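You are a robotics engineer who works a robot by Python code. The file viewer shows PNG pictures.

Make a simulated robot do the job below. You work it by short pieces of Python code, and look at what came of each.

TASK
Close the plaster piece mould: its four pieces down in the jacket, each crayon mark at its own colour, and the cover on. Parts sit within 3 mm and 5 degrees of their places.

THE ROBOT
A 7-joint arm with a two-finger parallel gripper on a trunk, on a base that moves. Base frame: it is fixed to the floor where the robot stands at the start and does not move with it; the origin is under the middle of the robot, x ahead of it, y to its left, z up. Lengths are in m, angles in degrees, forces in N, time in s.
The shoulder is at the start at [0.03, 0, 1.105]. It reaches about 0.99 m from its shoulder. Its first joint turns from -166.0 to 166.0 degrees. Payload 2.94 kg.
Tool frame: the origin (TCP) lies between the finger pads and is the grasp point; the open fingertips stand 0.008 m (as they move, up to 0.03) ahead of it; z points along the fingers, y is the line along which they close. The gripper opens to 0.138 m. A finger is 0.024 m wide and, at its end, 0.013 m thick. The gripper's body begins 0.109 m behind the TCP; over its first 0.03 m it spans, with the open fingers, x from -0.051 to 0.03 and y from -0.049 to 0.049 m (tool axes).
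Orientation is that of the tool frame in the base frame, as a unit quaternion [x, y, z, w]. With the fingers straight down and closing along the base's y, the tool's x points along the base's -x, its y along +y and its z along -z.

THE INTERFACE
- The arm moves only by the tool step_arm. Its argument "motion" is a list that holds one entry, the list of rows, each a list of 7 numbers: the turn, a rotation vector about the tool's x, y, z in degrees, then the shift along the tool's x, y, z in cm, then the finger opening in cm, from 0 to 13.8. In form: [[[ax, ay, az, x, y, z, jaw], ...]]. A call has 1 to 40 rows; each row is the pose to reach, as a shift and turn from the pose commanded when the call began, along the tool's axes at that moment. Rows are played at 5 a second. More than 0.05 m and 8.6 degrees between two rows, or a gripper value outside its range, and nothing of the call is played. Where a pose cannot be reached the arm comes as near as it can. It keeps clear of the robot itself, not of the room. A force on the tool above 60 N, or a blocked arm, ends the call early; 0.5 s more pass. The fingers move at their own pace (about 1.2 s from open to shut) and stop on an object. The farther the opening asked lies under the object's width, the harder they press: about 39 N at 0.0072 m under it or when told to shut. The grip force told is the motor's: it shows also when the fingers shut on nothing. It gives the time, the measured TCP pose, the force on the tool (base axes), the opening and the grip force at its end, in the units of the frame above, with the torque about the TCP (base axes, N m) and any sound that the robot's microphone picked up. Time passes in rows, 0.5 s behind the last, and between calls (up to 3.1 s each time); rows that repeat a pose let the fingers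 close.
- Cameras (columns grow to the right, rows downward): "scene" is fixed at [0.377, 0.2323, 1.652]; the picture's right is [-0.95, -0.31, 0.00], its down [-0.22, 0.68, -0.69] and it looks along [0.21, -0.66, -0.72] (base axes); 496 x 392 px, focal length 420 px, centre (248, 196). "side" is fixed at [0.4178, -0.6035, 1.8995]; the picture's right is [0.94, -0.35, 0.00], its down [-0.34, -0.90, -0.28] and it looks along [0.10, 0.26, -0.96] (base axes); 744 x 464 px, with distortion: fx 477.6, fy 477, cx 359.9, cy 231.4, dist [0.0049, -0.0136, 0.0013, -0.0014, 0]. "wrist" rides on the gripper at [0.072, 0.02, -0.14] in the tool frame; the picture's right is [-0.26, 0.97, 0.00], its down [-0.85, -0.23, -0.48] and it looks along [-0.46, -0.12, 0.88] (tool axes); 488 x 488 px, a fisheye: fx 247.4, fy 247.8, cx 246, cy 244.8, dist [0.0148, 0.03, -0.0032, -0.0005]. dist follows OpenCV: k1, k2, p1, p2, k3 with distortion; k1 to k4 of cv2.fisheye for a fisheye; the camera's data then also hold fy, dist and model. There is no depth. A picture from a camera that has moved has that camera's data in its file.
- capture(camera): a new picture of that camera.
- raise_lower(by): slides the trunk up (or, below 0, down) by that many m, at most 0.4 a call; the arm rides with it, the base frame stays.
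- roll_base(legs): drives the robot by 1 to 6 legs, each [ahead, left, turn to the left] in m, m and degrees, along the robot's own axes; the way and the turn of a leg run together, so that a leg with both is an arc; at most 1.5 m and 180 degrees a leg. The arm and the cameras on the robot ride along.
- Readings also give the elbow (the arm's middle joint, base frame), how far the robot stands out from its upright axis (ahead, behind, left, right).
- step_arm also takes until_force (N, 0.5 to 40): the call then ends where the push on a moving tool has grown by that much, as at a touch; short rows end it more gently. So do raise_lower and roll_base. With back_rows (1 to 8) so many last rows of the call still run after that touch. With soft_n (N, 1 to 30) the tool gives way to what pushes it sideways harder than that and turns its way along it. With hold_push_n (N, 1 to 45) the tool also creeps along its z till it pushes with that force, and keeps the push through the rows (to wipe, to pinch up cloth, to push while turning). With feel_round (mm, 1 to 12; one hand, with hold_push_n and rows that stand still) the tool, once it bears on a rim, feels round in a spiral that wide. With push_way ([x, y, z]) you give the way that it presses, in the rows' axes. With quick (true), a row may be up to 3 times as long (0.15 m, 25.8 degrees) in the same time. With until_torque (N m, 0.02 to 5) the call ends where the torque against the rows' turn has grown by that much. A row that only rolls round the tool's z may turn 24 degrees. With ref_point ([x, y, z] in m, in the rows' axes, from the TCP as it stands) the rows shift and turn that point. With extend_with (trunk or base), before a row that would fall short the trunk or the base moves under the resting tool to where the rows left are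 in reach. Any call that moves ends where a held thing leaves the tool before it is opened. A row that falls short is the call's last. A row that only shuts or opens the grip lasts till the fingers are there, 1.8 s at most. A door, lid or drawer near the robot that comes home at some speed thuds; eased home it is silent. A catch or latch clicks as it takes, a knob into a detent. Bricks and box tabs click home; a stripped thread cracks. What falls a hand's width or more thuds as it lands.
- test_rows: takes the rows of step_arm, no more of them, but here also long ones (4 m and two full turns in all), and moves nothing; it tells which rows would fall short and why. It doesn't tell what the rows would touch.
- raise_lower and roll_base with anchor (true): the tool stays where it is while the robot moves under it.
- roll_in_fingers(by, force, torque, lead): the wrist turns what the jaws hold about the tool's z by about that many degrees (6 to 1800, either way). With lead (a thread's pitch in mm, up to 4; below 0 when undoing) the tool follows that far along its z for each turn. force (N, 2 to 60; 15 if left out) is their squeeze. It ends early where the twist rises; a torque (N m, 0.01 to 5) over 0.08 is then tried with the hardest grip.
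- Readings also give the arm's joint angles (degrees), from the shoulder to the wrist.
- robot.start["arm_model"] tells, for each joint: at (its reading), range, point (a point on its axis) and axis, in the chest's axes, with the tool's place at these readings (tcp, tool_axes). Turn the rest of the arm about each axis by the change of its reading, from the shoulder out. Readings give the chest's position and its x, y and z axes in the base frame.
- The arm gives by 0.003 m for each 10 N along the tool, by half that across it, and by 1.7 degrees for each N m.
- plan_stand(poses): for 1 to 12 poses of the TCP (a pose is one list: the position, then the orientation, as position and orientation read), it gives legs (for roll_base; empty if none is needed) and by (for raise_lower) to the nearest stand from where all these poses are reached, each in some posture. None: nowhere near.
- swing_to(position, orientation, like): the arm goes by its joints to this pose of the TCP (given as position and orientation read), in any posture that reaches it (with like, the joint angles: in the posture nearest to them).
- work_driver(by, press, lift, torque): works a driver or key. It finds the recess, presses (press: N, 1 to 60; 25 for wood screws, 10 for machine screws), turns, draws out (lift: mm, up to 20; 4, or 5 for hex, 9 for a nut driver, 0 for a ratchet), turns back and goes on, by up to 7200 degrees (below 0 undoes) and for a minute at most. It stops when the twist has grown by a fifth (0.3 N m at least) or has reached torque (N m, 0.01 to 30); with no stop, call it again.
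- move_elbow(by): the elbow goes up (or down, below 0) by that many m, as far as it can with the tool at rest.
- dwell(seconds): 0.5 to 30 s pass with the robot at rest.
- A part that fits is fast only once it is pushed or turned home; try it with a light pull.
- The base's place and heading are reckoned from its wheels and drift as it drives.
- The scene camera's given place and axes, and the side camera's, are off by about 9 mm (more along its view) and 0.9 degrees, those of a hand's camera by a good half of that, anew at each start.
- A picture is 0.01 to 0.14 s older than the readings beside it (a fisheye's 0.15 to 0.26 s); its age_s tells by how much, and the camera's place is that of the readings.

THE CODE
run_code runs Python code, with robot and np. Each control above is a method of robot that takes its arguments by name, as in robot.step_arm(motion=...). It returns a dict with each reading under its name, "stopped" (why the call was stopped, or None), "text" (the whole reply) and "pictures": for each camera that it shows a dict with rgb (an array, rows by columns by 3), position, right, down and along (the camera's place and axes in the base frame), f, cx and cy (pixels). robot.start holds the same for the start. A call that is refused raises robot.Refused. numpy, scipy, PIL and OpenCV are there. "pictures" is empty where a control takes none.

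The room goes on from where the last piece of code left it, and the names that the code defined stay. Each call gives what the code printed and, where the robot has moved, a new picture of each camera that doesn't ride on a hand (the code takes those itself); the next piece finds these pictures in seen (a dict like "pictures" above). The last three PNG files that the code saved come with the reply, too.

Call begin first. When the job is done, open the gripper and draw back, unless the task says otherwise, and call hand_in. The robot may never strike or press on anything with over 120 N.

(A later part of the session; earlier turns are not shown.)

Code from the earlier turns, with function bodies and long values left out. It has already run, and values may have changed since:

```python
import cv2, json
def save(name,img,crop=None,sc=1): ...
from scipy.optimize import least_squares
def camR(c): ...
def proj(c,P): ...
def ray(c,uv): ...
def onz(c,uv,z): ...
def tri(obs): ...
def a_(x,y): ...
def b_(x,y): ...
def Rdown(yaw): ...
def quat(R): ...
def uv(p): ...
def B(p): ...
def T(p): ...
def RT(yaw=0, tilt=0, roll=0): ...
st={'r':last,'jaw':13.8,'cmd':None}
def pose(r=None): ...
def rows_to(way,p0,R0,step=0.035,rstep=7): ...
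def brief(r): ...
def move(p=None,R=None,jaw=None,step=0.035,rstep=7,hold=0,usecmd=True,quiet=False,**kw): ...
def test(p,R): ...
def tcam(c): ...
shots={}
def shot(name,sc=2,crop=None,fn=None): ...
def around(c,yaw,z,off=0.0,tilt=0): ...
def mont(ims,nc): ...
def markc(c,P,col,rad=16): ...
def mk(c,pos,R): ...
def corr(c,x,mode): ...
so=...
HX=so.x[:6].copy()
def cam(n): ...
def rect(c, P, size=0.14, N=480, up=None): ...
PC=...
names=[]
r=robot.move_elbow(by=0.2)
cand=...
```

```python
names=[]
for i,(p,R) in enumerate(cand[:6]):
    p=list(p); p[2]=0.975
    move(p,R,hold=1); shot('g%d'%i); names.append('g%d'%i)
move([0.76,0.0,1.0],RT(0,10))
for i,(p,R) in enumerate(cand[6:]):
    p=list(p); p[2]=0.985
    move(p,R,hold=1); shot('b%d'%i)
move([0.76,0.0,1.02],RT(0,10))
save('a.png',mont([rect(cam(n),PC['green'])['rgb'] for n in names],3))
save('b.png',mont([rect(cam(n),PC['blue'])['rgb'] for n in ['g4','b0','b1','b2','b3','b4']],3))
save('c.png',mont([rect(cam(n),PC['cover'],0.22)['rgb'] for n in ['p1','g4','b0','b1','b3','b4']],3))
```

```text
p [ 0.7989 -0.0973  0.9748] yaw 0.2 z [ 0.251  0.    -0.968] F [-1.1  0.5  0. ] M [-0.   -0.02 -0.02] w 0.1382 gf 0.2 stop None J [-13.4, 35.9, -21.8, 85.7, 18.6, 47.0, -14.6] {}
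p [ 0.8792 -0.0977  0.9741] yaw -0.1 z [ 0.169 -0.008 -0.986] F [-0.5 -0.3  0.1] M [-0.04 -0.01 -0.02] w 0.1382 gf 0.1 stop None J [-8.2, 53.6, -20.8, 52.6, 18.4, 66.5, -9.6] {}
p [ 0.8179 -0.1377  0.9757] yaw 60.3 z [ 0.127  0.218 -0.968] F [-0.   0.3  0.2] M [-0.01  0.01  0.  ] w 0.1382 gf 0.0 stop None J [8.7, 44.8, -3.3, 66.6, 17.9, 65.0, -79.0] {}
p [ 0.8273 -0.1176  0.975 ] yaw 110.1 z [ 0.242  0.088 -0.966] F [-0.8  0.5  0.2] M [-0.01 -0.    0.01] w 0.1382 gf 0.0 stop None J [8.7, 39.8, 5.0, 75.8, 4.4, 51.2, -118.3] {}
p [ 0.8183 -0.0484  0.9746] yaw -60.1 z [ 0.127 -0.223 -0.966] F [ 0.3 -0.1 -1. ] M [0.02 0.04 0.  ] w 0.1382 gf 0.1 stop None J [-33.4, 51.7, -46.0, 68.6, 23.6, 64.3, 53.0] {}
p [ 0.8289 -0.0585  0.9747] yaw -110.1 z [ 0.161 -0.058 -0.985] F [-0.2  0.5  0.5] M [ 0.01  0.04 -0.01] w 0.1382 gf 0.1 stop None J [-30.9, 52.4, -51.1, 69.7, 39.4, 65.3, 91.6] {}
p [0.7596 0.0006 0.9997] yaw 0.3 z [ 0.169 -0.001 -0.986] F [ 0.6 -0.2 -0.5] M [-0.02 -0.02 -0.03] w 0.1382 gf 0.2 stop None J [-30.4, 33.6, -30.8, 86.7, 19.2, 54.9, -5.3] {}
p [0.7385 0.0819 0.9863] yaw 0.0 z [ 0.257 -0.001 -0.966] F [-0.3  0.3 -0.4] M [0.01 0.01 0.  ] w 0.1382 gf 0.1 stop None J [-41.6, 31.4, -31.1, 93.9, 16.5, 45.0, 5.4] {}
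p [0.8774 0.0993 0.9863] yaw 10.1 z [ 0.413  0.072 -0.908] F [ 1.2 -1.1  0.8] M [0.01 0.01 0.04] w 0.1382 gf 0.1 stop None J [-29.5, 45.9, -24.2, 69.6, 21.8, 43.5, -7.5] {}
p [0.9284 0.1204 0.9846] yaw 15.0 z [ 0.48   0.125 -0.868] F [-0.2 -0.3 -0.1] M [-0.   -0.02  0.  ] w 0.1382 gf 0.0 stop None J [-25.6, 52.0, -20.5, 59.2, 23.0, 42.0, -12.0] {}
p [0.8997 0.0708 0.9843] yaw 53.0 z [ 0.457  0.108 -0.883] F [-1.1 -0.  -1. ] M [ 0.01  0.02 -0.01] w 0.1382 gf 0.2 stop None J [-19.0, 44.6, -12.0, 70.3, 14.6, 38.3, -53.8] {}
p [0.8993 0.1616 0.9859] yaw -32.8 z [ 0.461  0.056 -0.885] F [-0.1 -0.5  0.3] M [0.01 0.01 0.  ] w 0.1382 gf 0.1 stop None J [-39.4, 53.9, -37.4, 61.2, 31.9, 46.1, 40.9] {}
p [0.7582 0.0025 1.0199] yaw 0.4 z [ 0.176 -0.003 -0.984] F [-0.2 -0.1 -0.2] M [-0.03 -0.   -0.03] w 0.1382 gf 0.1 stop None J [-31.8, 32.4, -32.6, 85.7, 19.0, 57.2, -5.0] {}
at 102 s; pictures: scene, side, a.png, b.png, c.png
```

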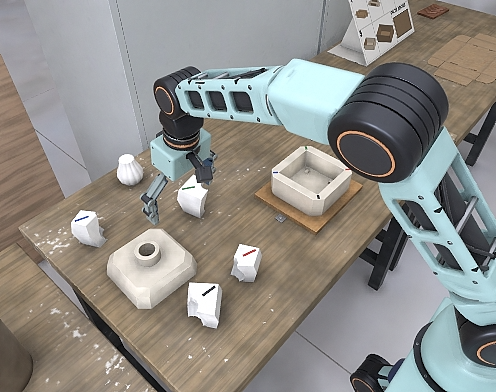

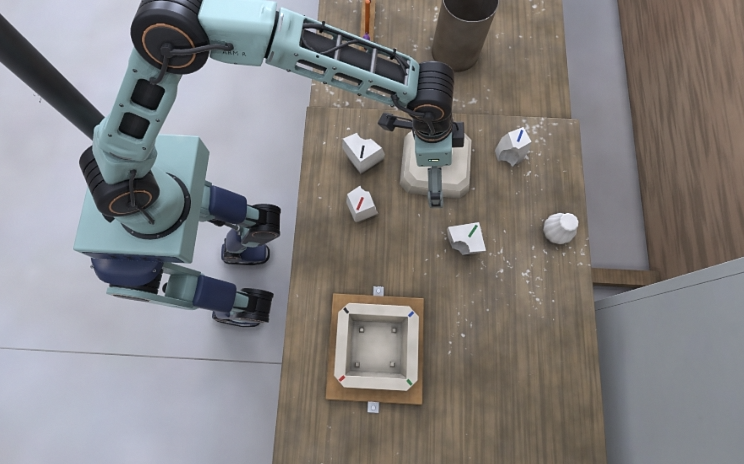

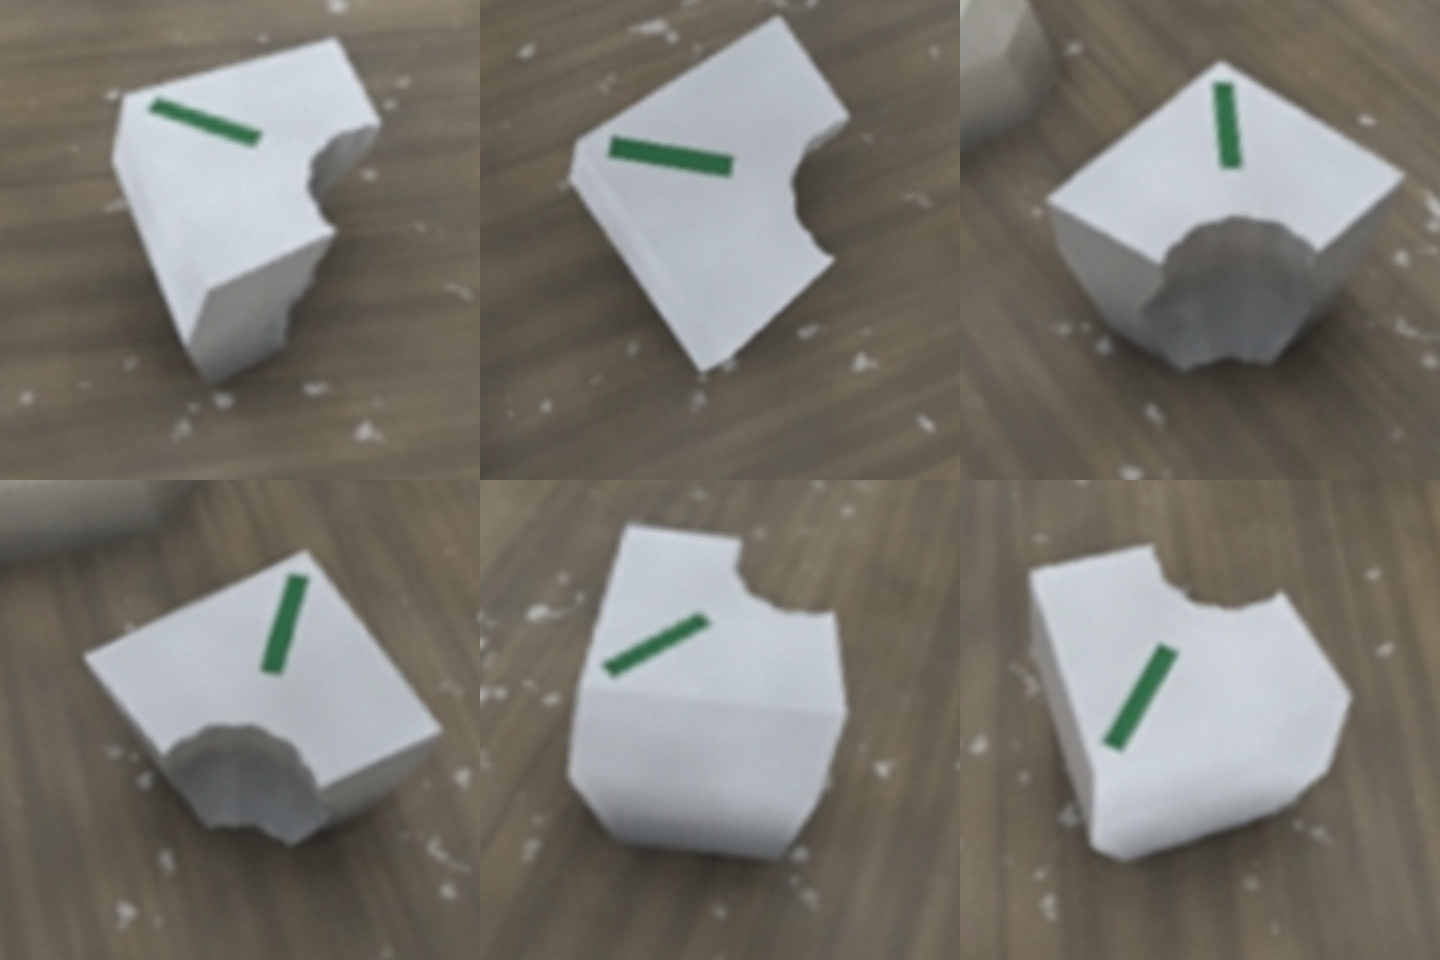

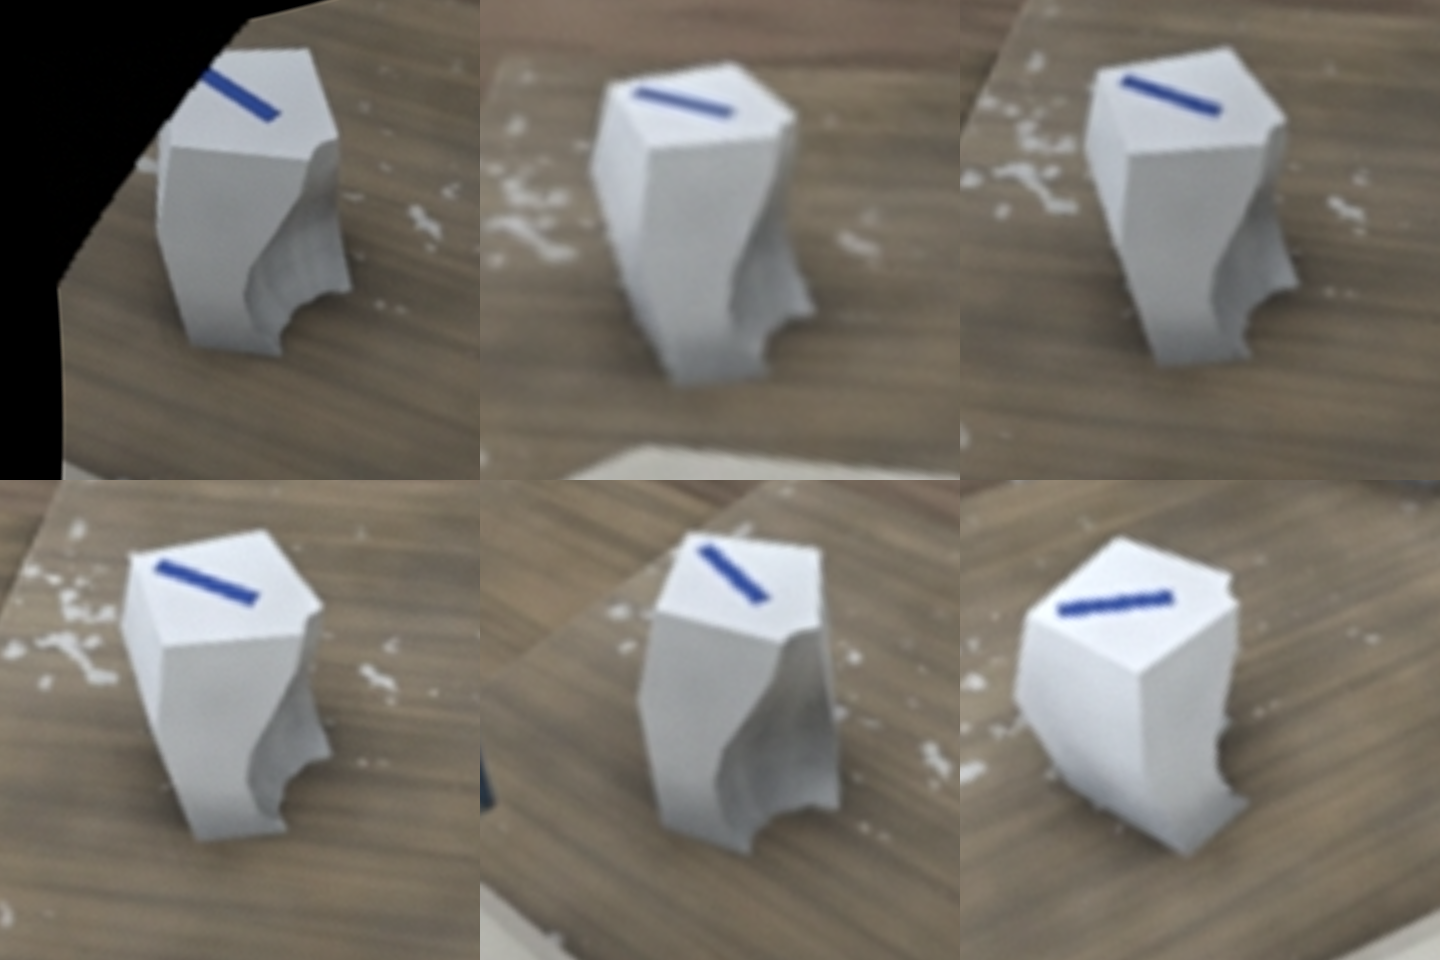

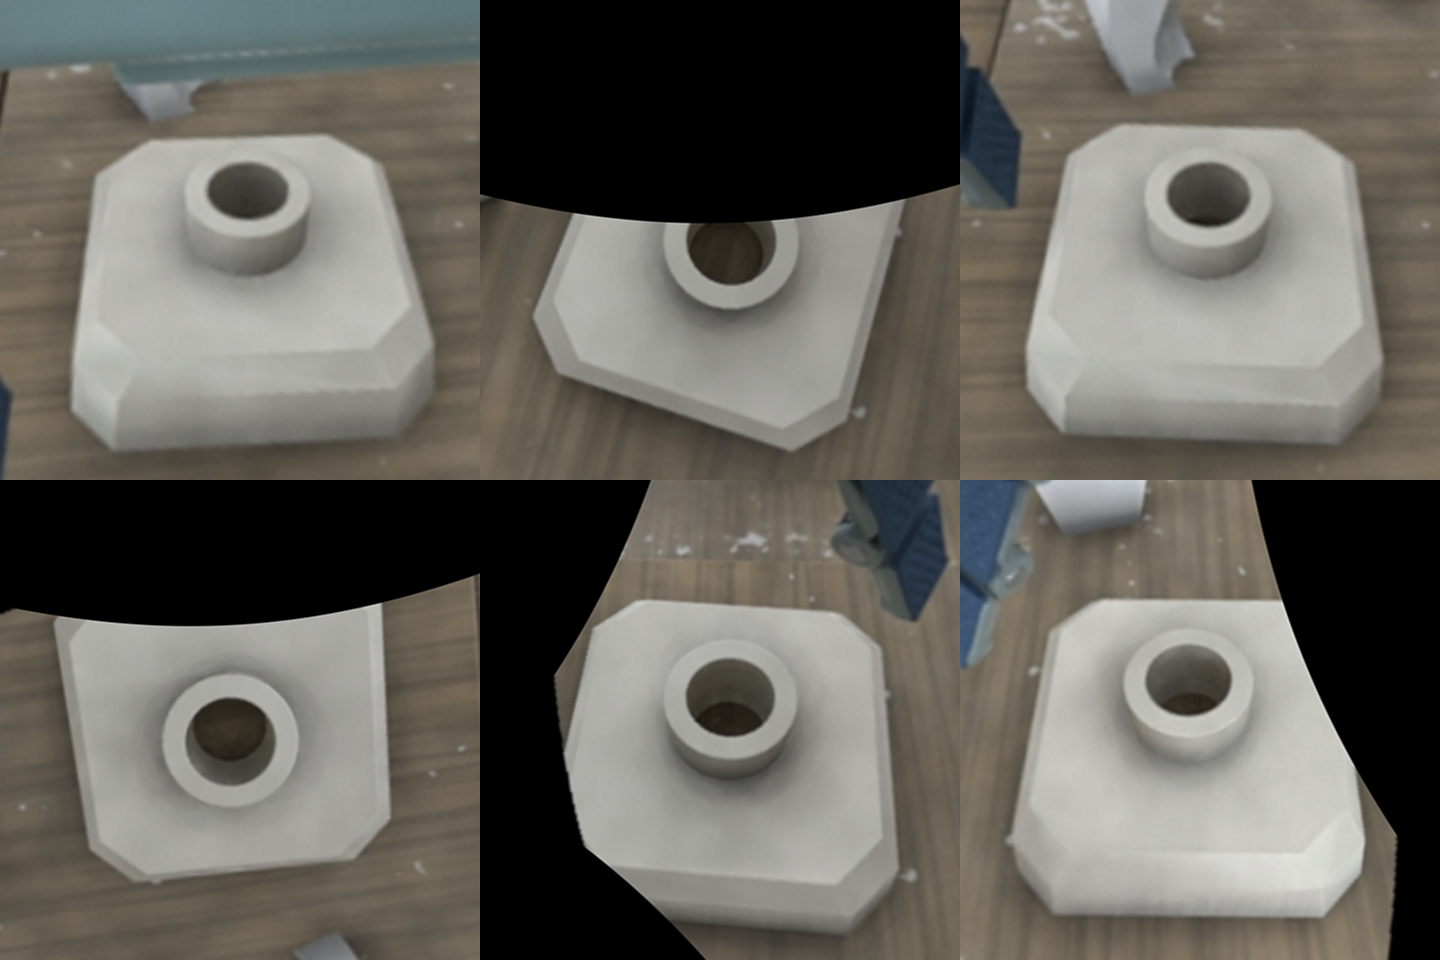

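```python
raw={'red':"""
p1 Ct 764,75 Bt 611,107 At 822,209 Ait 705,262 Bit 634,212 Am 825,250 Ab 783,320 Aib 697,362 Bib 615,352
p2 Ct 1304,104 At 1252,217 Am 1272,293 Ab 1249,372 Aib 1149,360 Bib 1094,315 Cm 1319,180
p3 Ct 379,643 Bt 279,548 At 222,727 Ait 128,654 Bit 171,593 Cm 390,720 Am 248,800 Ab 253,850
p4 Ct 759,752 At 610,655 Bt 860,645 Ait 677,572 Bit 760,580 Cb 750,880 Bm 869,715 Am 622,745
p5 Ct 1113,747 At 1131,595 Bt 1292,756 Ait 1255,579 Bit 1303,640 Cm 1099,825 Cb 1135,865 Bb 1308,872
p6 Bt 180,79 Ct 336,101 At 313,240 Ait 174,243 Bit 142,177 Am 328,291 Ab 296,349 Aib 194,351 Bib 132,308
p7 Ct 732,74 Bt 592,129 At 827,183 Ait 726,253 Bit 640,215 Bib 617,384 Aib 703,380 Bb 587,325 Ab 781,320
p8 Ct 1119,92 At 1290,124 Bt 1068,212 Bit 1198,247 Ait 1293,224 Bm 1056,292 Bb 1087,393 Bib 1176,423 Aib 1232,367
p9 Ct 1547,161 At 1704,87 Ait 1797,156 Bit 1759,226 Bt 1638,280 Cm 1537,227 Bm 1633,372 Bb 1676,441 Bib 1753,398
p10 Bt 114,692 Bm 102,780 Bb 137,890 Bib 228,911 Aib 277,851 Ct 150,577
p11 Ct 693,561 Bt 586,622 At 822,619 Bit 667,670 Ait 762,681 Bm 568,712 Bb 590,853 Bib 640,903 Aib 722,880
p13 Bt 1603,570 Ct 1754,569 At 1764,664 Ait 1638,680 Am 1777,745 Ab 1746,846 Aib 1642,862 Bib 1567,838""",
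'black':"""
p0 Ct 276,309 At 45,162 Bt 397,126 Ait 147,73 Bit 273,83 Cm 275,365 Am 69,232 Bm 403,165
p1 Ct 588,286 At 741,54 Ait 849,159
p2 Ct 1315,154 Bt 1158,54 At 1130,319 Ait 1047,222 Cm 1331,225 Bit 1090,124
p3 At 64,701 Ait 90,604 Cm 354,778 Cb 313,849 Ab 137,856 Am 82,775
p4 Ct 739,690 At 543,603 Bt 862,595 Cb 735,890 Bm 879,680
p5 Ct 1165,702 At 1079,567 Bt 1365,648 Bm 1384,750 Bb 1372,830 Cb 1175,888 Ait 1196,552 Bit 1289,590
p6 Bt 212,46 Ct 361,194 At 144,371 Ait 74,246 Am 182,403 Cm 373,243
p7 Ct 756,377 At 524,224 Ait 627,118 Bt 900,187 Bib 778,82
p8 Ct 1082,188 At 1259,40 Ait 1343,120 Bt 1253,331 Bit 1322,226 Cm 1069,249 Bm 1253,411 Bb 1276,454 Bib 1322,372
p9 Ct 1593,207 Bt 1820,229 Cm 1575,297 Cb 1615,375 Bb 1836,400
p10 Ct 127,654 At 309,523 Ait 389,598 Bt 289,794 Bit 362,700 Cm 112,722 Bm 287,885 Bb 312,943 Bib 362,863
p11 Ct 657,576 At 904,618 Ait 866,709 Bt 589,733 Bit 727,738 Bm 572,822 Bb 609,932 Bib 716,936 Aib 801,853
p12 Ct 1197,565 At 1386,703 Bt 1028,669 Bit 1133,728 Ait 1266,766 Bm 1013,745 Bb 1036,858 Bib 1114,911 Aib 1238,885 Am 1371,760 Ab 1316,842
p13 Bt 1552,573 Ct 1762,582 At 1755,787 Ait 1610,760 Am 1772,846 Ab 1735,901 Aib 1645,880 Bib 1544,824""",
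'green':"""
g0 Ct 124,96 At 335,38 Ait 380,122 Bit 335,231 Bt 208,290 Cm 112,160 Bm 188,345 Bb 211,383 Bib 286,346
g1 Ct 577,143 At 779,16 Ait 850,116 Bit 834,260 Bm 703,372 Cm 571,178
g2 Ct 1221,61 At 1404,177 Bt 1048,201 Bit 1160,264 Ait 1317,250 Bib 1184,370 Aib 1270,364
g3 Ct 305,549 Bt 84,657 At 442,731 Ait 319,790 Aib 290,845 Bib 208,827
g4 At 628,524 Ait 741,539 Bit 834,612 Bt 846,712 Ct 584,683 Cm 568,775 Cb 614,838 Bb 780,858
g5 At 1030,574 Ait 1153,545 Bit 1282,592 Bt 1352,697 Ct 1094,770 Cm 1091,845 Bm 1328,770""",
'blue':"""
g4 At 308,49 Ait 337,137 Bit 308,158 Bt 171,146 Bm 158,232 Bb 190,346 Bib 281,354 Aib 350,290
b0 Ct 608,87 At 733,63 Bt 651,149 Cm 592,165 Bb 672,382 Bib 768,376 Aib 815,312 Ait 795,115
b1 Ct 1098,72 At 1229,47 Ait 1285,120 Bit 1264,143 Bt 1129,155 Cm 1086,145 Bb 1158,365 Bib 1250,358 Aib 1298,286
b2 Ct 132,555 At 264,530 Ait 322,606 Bit 302,635 Bt 164,647 Cm 122,625 Bm 159,735 Bb 197,839 Bib 286,830 Aib 330,755
b3 Ct 689,533 At 821,549 Ait 819,626 Bit 782,641 Bt 657,609 Bm 639,703 Bb 662,826 Bib 750,853 Aib 838,808
b4 Ct 1029,612 At 1120,537 Ait 1231,576 Bit 1239,603 Bt 1139,675 Cm 1015,697 Bb 1187,857 Bib 1248,802 Cb 1065,778"""}
VO=[]  # (piece, shot, vertex, raw uv)
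for col,t in raw.items():
    for line in t.strip().split('\n'):
        w_=line.split(); n=w_[0]; c=cam(n); rc=rect(c,PC[col])
        for k,xy in zip(w_[1::2],w_[2::2]):
            q=np.array([float(a)%480 for a in xy.split(',')])-0.5
            VO.append((col,n,k,proj(c,c['position']+ray(rc,q))[0]))
VT={}
for col in raw:
    print(col)
    for k in ['Ct','Cm','Cb','At','Am','Ab','Ait','Aib','Bt','Bm','Bb','Bit','Bib']:
        o=[(cam(n),q) for cc,n,kk,q in VO if cc==col and kk==k]
        if len(o)>=2:
            p,e=tri(o); VT[col,k]=p; print('  ',k,p,len(o),np.round(np.max(e),1))
```

```text
red
   Ct [ 0.5988 -0.0651  0.9183] 12 2.3
   Cm [ 0.5973 -0.0724  0.887 ] 4 1.5
   Cb [ 0.6006 -0.0632  0.8441] 2 1.1
   At [ 0.5777 -0.0213  0.918 ] 11 1.7
   Am [ 0.5747 -0.0284  0.888 ] 6 1.2
   Ab [ 0.5841 -0.031   0.8412] 6 1.1
   Ait [ 0.605  -0.0005  0.9181] 10 1.6
   Aib [ 0.6109 -0.0123  0.8384] 8 1.5
   Bt [ 0.6382 -0.0457  0.9183] 11 1.9
   Bm [ 0.6454 -0.048   0.8868] 5 0.9
   Bb [ 0.648  -0.0376  0.8395] 6 2.5
   Bit [ 0.6256 -0.0134  0.918 ] 9 1.7
   Bib [ 0.6375 -0.012   0.8392] 9 1.7
black
   Ct [0.6034 0.0576 0.9179] 13 2.0
   Cm [0.6023 0.0501 0.8869] 7 1.0
   Cb [0.6039 0.0608 0.8415] 4 0.8
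   At [0.5609 0.1124 0.9174] 13 3.7
   Am [0.5586 0.107  0.8896] 5 4.3
   Ab [0.5697 0.1047 0.8423] 3 1.4
   Ait [0.5927 0.1293 0.9176] 12 4.6
   Aib [0.5952 0.1165 0.8385] 3 1.2
   Bt [0.6496 0.0936 0.9181] 12 4.3
   Bm [0.6581 0.0933 0.8855] 7 2.2
   Bb [0.6581 0.1033 0.8402] 6 1.7
   Bit [0.6241 0.1155 0.9177] 7 1.2
   Bib [0.6348 0.1235 0.8401] 6 3.2
green
   Ct [ 0.8629 -0.0728  0.9203] 6 1.5
   Cm [ 0.8687 -0.0659  0.8873] 4 1.0
   At [ 0.8766 -0.1344  0.919 ] 6 1.5
   Ait [ 0.8427 -0.1394  0.9193] 6 1.4
   Aib [ 0.8434 -0.1268  0.8399] 2 0.0
   Bt [ 0.7975 -0.0865  0.9189] 5 1.1
   Bm [ 0.8015 -0.0803  0.8866] 3 1.0
   Bb [ 0.8109 -0.0867  0.8422] 2 0.7
   Bit [ 0.8099 -0.1197  0.9189] 5 1.2
   Bib [ 0.8198 -0.1132  0.8425] 3 0.9
blue
   Ct [0.9716 0.1603 0.9178] 5 1.1
   Cm [0.9747 0.1677 0.8861] 4 1.3
   At [0.9887 0.1239 0.9178] 6 1.6
   Ait [0.9575 0.1044 0.918 ] 6 1.2
   Aib [0.9664 0.096  0.8396] 5 1.1
   Bt [0.9375 0.1444 0.9174] 6 1.5
   Bm [0.9303 0.147  0.8875] 3 1.5
   Bb [0.926  0.1375 0.8405] 6 1.0
   Bit [0.9461 0.1088 0.9185] 5 1.9
   Bib [0.9351 0.1091 0.838 ] 6 1.2
at 102 s; pictures: none, as the robot has not moved
```

```python
order=['blue','black','red','green']
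def R2(a): 
    a=np.radians(a); return np.array([[np.cos(a),-np.sin(a),0],[np.sin(a),np.cos(a),0],[0,0,1]])
# plane k: crosses the +x face of piece k's local frame (its A face): y = o + s*z + t*x
def verts(k,g,pl):
    H,hm,a0,am,a1,rt,rb,gap=g
    v={'Ct':(a1,a1,H),'Cm':(am,am,hm),'Cb':(a0,a0,0)}
    for nm,(o,s_,t),sg in (('A',pl[k],1),('B',pl[(k+1)%4],-1)):
        def pt(x,z):
            y=o+s_*z+t*x+sg*gap
            return (x,y,z) if nm=='A' else (-y,x,z)
        v[nm+'t']=pt(a1,H); v[nm+'m']=pt(am,hm); v[nm+'b']=pt(a0,0)
        for tag,r_,z in (('it',rt,H),('ib',rb,0)):
            c_=o+s_*z+sg*gap
            x=(-c_*t+np.sqrt(max(1e-9,(1+t*t)*r_*r_-c_*c_)))/(1+t*t)
            v[nm+tag]=pt(x,z)
    return {a:np.array(b) for a,b in v.items()}
CC={n:cam(n) for n in shots}
def unpack(x): return x[0],x[1:9],x[9:21].reshape(4,3),x[21:33].reshape(4,3)
def f(x):
    zb,g,pl,ps=unpack(x); out=[]
    Vv={col:verts(k,g,pl) for k,col in enumerate(order)}
    for col,n,kk,q in VO:
        k=order.index(col); p=R2(ps[k,2])@Vv[col][kk]+[ps[k,0],ps[k,1],zb]
        out.append(proj(CC[n],p)[0]-q)
    return np.concatenate(out)
x0=np.r_[0.84,0.078,0.047,0.05,0.057,0.052,0.02,0.02,0.0,np.zeros(12),[0.945,0.09,23, 0.612,0.132,-142, 0.623,0.005,-154, 0.823,-0.137,12]]
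so=least_squares(f,x0,loss='soft_l1',x_scale='jac')
zb,G,PL,PS=unpack(so.x)
print('rms',np.sqrt((so.fun**2).mean())); print(zb,G); print(PL); print(PS)
for k,col in enumerate(order):
    print(col,{a:(b*1000).round(1).tolist() for a,b in verts(k,G,PL).items()})
```

```text
rms 0.8845985970870817
0.8401529284529414 [0.0781 0.0466 0.052  0.0598 0.0543 0.0209 0.0237 0.0006]
[[-0.0058  0.1569  0.1369]
 [ 0.0056 -0.1543 -0.1714]
 [ 0.0071 -0.1646  0.1973]
 [ 0.0062 -0.155  -0.069 ]]
[[   0.9446    0.0881   24.5734]
 [   0.613     0.1338 -142.1646]
 [   0.6239    0.0077 -153.9625]
 [   0.822    -0.137    11.7417]]
blue {'Ct': [54.3, 54.3, 78.1], 'Cm': [59.8, 59.8, 46.6], 'Cb': [52.0, 52.0, 0.0], 'At': [54.3, 14.5, 78.1], 'Am': [59.8, 10.3, 46.6], 'Ab': [52.0, 1.9, 0.0], 'Ait': [18.6, 9.6, 78.1], 'Aib': [23.6, -2.0, 0.0], 'Bt': [16.4, 54.3, 78.1], 'Bm': [12.5, 59.8, 46.6], 'Bb': [3.9, 52.0, 0.0], 'Bit': [10.2, 18.3, 78.1], 'Bib': [-0.9, 23.6, 0.0]}
black {'Ct': [54.3, 54.3, 78.1], 'Cm': [59.8, 59.8, 46.6], 'Cb': [52.0, 52.0, 0.0], 'At': [54.3, -15.1, 78.1], 'Am': [59.8, -11.2, 46.6], 'Ab': [52.0, -2.7, 0.0], 'Ait': [18.9, -9.1, 78.1], 'Aib': [23.6, 2.2, 0.0], 'Bt': [-4.4, 54.3, 78.1], 'Bm': [-10.6, 59.8, 46.6], 'Bb': [-16.8, 52.0, 0.0], 'Bit': [2.2, 20.8, 78.1], 'Bib': [-10.7, 21.1, 0.0]}
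red {'Ct': [54.3, 54.3, 78.1], 'Cm': [59.8, 59.8, 46.6], 'Cb': [52.0, 52.0, 0.0], 'At': [54.3, 5.6, 78.1], 'Am': [59.8, 11.9, 46.6], 'Ab': [52.0, 18.0, 0.0], 'Ait': [20.9, -1.0, 78.1], 'Aib': [20.5, 11.8, 0.0], 'Bt': [10.3, 54.3, 78.1], 'Bm': [5.8, 59.8, 46.6], 'Bb': [-2.0, 52.0, 0.0], 'Bit': [7.9, 19.4, 78.1], 'Bib': [-4.0, 23.3, 0.0]}
green {'Ct': [54.3, 54.3, 78.1], 'Cm': [59.8, 59.8, 46.6], 'Cb': [52.0, 52.0, 0.0], 'At': [54.3, -9.0, 78.1], 'Am': [59.8, -4.5, 46.6], 'Ab': [52.0, 3.2, 0.0], 'Ait': [19.8, -6.7, 78.1], 'Aib': [23.1, 5.2, 0.0], 'Bt': [-13.2, 54.3, 78.1], 'Bm': [-9.1, 59.8, 46.6], 'Bb': [-0.7, 52.0, 0.0], 'Bit': [-8.4, 19.2, 78.1], 'Bib': [3.2, 23.4, 0.0]}
at 102 s; pictures: none, as the robot has not moved
```

```python
move([0.72,-0.12,1.0],RT(0))
move([0.72,-0.12,0.875],RT(0),hold=1)
TOUCH={}
for jaw,z0 in ((13.8,0.872),(6.5,0.89),(4.5,0.89)):
    move([0.72,-0.12,0.895],RT(0),quiet=True)
    move([0.72,-0.12,0.895],RT(0),jaw=jaw,hold=4,quiet=True)
    shot('f%d'%int(jaw*10))
    move([0.72,-0.12,z0],RT(0),quiet=True)
    r=move([0.72,-0.12,z0-0.04],RT(0),step=0.0015,until_force=3)
    TOUCH[jaw]=(pose()[0][2],r['ft_force'][2],r['grip_width'])
move([0.72,-0.12,0.96],RT(0))
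print(TOUCH)
save('a.png',mont([shots[n]['rgb'][150:400,60:440] for n in ('f138','f65','f45')],2),None,2.5)
```

```text
p [ 0.7168 -0.1187  1.001 ] yaw 0.5 z [-0.002 -0.    -1.   ] F [ 0.2  0.4 -0.7] M [-0.03  0.03  0.01] w 0.1382 gf 0.1 stop None J [-18.2, 33.5, -31.8, 86.2, 18.6, 65.7, -17.9] {}
p [ 0.7181 -0.118   0.8756] yaw 0.2 z [-0.005 -0.003 -1.   ] F [ 0.4 -0.9 -0.3] M [0.01 0.   0.  ] w 0.1382 gf 0.1 stop None J [-16.0, 43.5, -28.0, 91.9, 24.4, 50.9, -21.9] {}
p [ 0.7189 -0.119   0.8492] yaw 0.2 z [-0.004 -0.001 -1.   ] F [-0.1 -0.2  0.4] M [ 0.02 -0.02 -0.01] w 0.1382 gf 0.2 stop stopped in row 18: the force on the tool changed by as much as was asked; the commanded pose now lies on the row's line, as far along as the tool got J [-14.7, 45.9, -26.2, 92.4, 25.1, 47.7, -22.5] {}
   !!  ['time: 110.9', 'position: [0.6107, -0.3975, 0.8492]'] err [-0.0011  0.001   0.0172]
p [ 0.7207 -0.1184  0.8685] yaw -0.2 z [-0.002 -0.002 -1.   ] F [-0.8  0.5  0.5] M [-0.01  0.02  0.02] w 0.065 gf 0.7 stop stopped in row 16: the force on the tool changed by as much as was asked; the commanded pose now lies on the row's line, as far along as the tool got J [-14.8, 44.0, -26.5, 91.9, 23.8, 49.8, -21.2] {}
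   !!  ['time: 118.6', 'position: [0.6126, -0.3977, 0.8685]'] err [0.0007 0.0016 0.0185]
p [ 0.7192 -0.1207  0.8695] yaw -0.2 z [ 0.005  0.005 -1.   ] F [-0.7  0.4 -0.4] M [-0.03  0.03 -0.03] w 0.0452 gf 0.1 stop stopped in row 16: the force on the tool changed by as much as was asked; the commanded pose now lies on the row's line, as far along as the tool got J [-14.1, 43.5, -25.9, 92.4, 23.6, 49.3, -21.4] {}
   !!  ['time: 124.6', 'position: [0.6103, -0.3992, 0.8695]'] err [-0.0008 -0.0007  0.0195]
p [ 0.7209 -0.1212  0.9628] yaw 0.3 z [ 0.  0. -1.] F [ 0.5 -0.1  0.2] M [-0.    0.03  0.06] w 0.0452 gf 0.1 stop None J [-15.8, 36.1, -28.4, 88.2, 18.7, 60.4, -18.1] {}
{13.8: (np.float64(0.8492), 0.4, 0.1382), 6.5: (np.float64(0.8685), 0.5, 0.065), 4.5: (np.float64(0.8695), -0.4, 0.0452)}
at 126 s; pictures: scene, side, a.png
```

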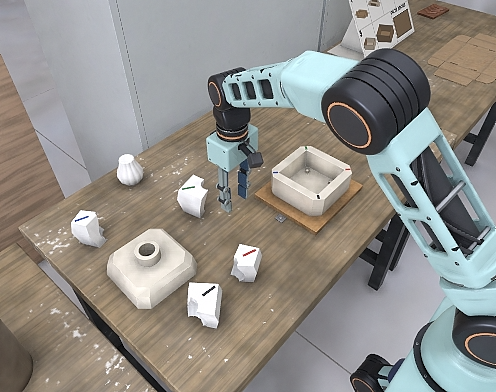

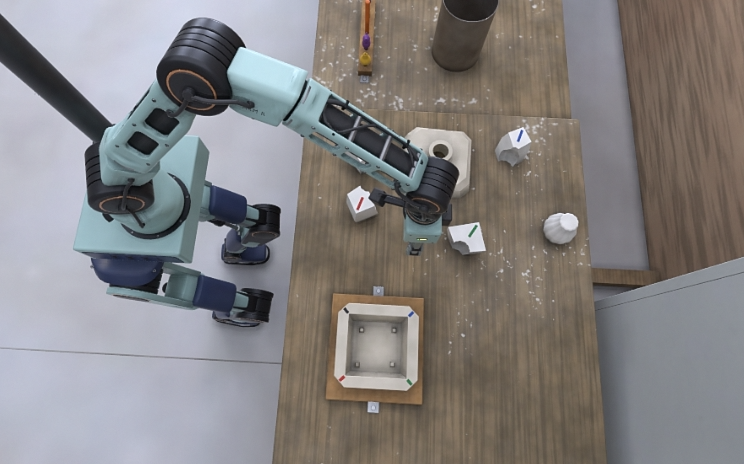

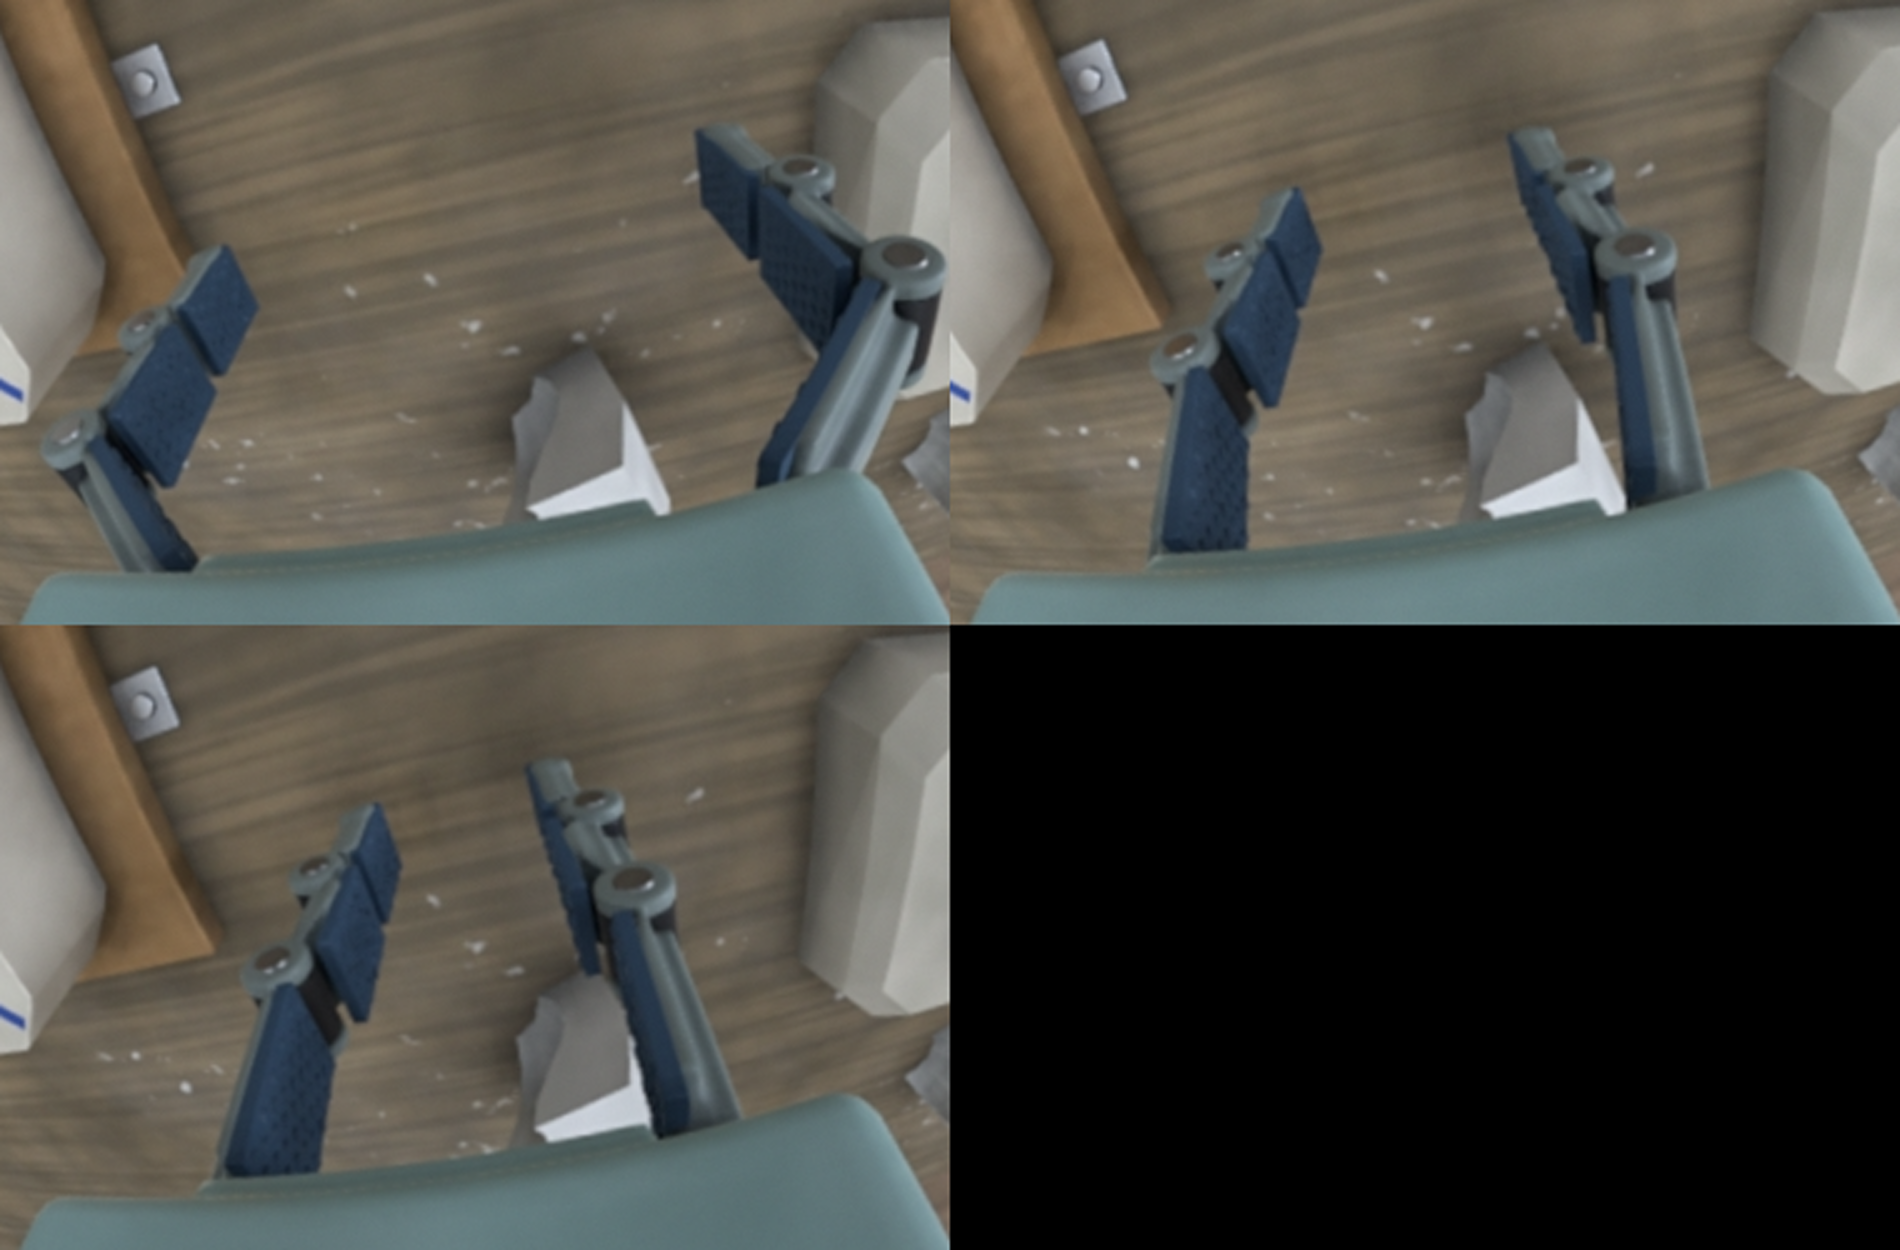

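```python
def ext(w): return float(np.interp(w,[0,0.045,0.065,0.1,0.138],[0.030,0.0288,0.0276,0.021,0.008]))
def draw(c,segs,sc=1,col=(255,255,0),img=None):
    if img is None: img=cv2.resize(c['rgb'],None,fx=sc,fy=sc,interpolation=cv2.INTER_CUBIC) if sc!=1 else c['rgb'].copy()
    for a,b in segs:
        q=(proj(c,np.linspace(a,b,8))+0.5)*sc-0.5
        cv2.polylines(img,[np.round(q*16).astype(np.int32)],False,col,1,cv2.LINE_AA,4)
    return img
def padsegs(p,R,w):
    e=ext(w); out=[]
    for sg in (1,-1):
        q=[p+R@np.array([x,sg*w/2,z]) for x,z in ((.012,e),(-.012,e),(-.012,e-.025),(.012,e-.025))]
        out+=[(q[i],q[(i+1)%4]) for i in range(4)]
    return out
ims=[]
for n in ('f138','f65','f45'):
    c=corr(shots[n],HX,'tool'); ims.append(draw(c,padsegs(*c['tool'],c['w']),4)[700:1300,400:1600])
save('a.png',np.vstack(ims))
JV=['j2','j4','j7','j9','j11','j12']
save('b.png',mont([rect(cam(n),[0.655,-0.342,0.90],0.22,640)['rgb'] for n in JV],3))
```

```text
at 126 s; pictures: a.png, b.png
```

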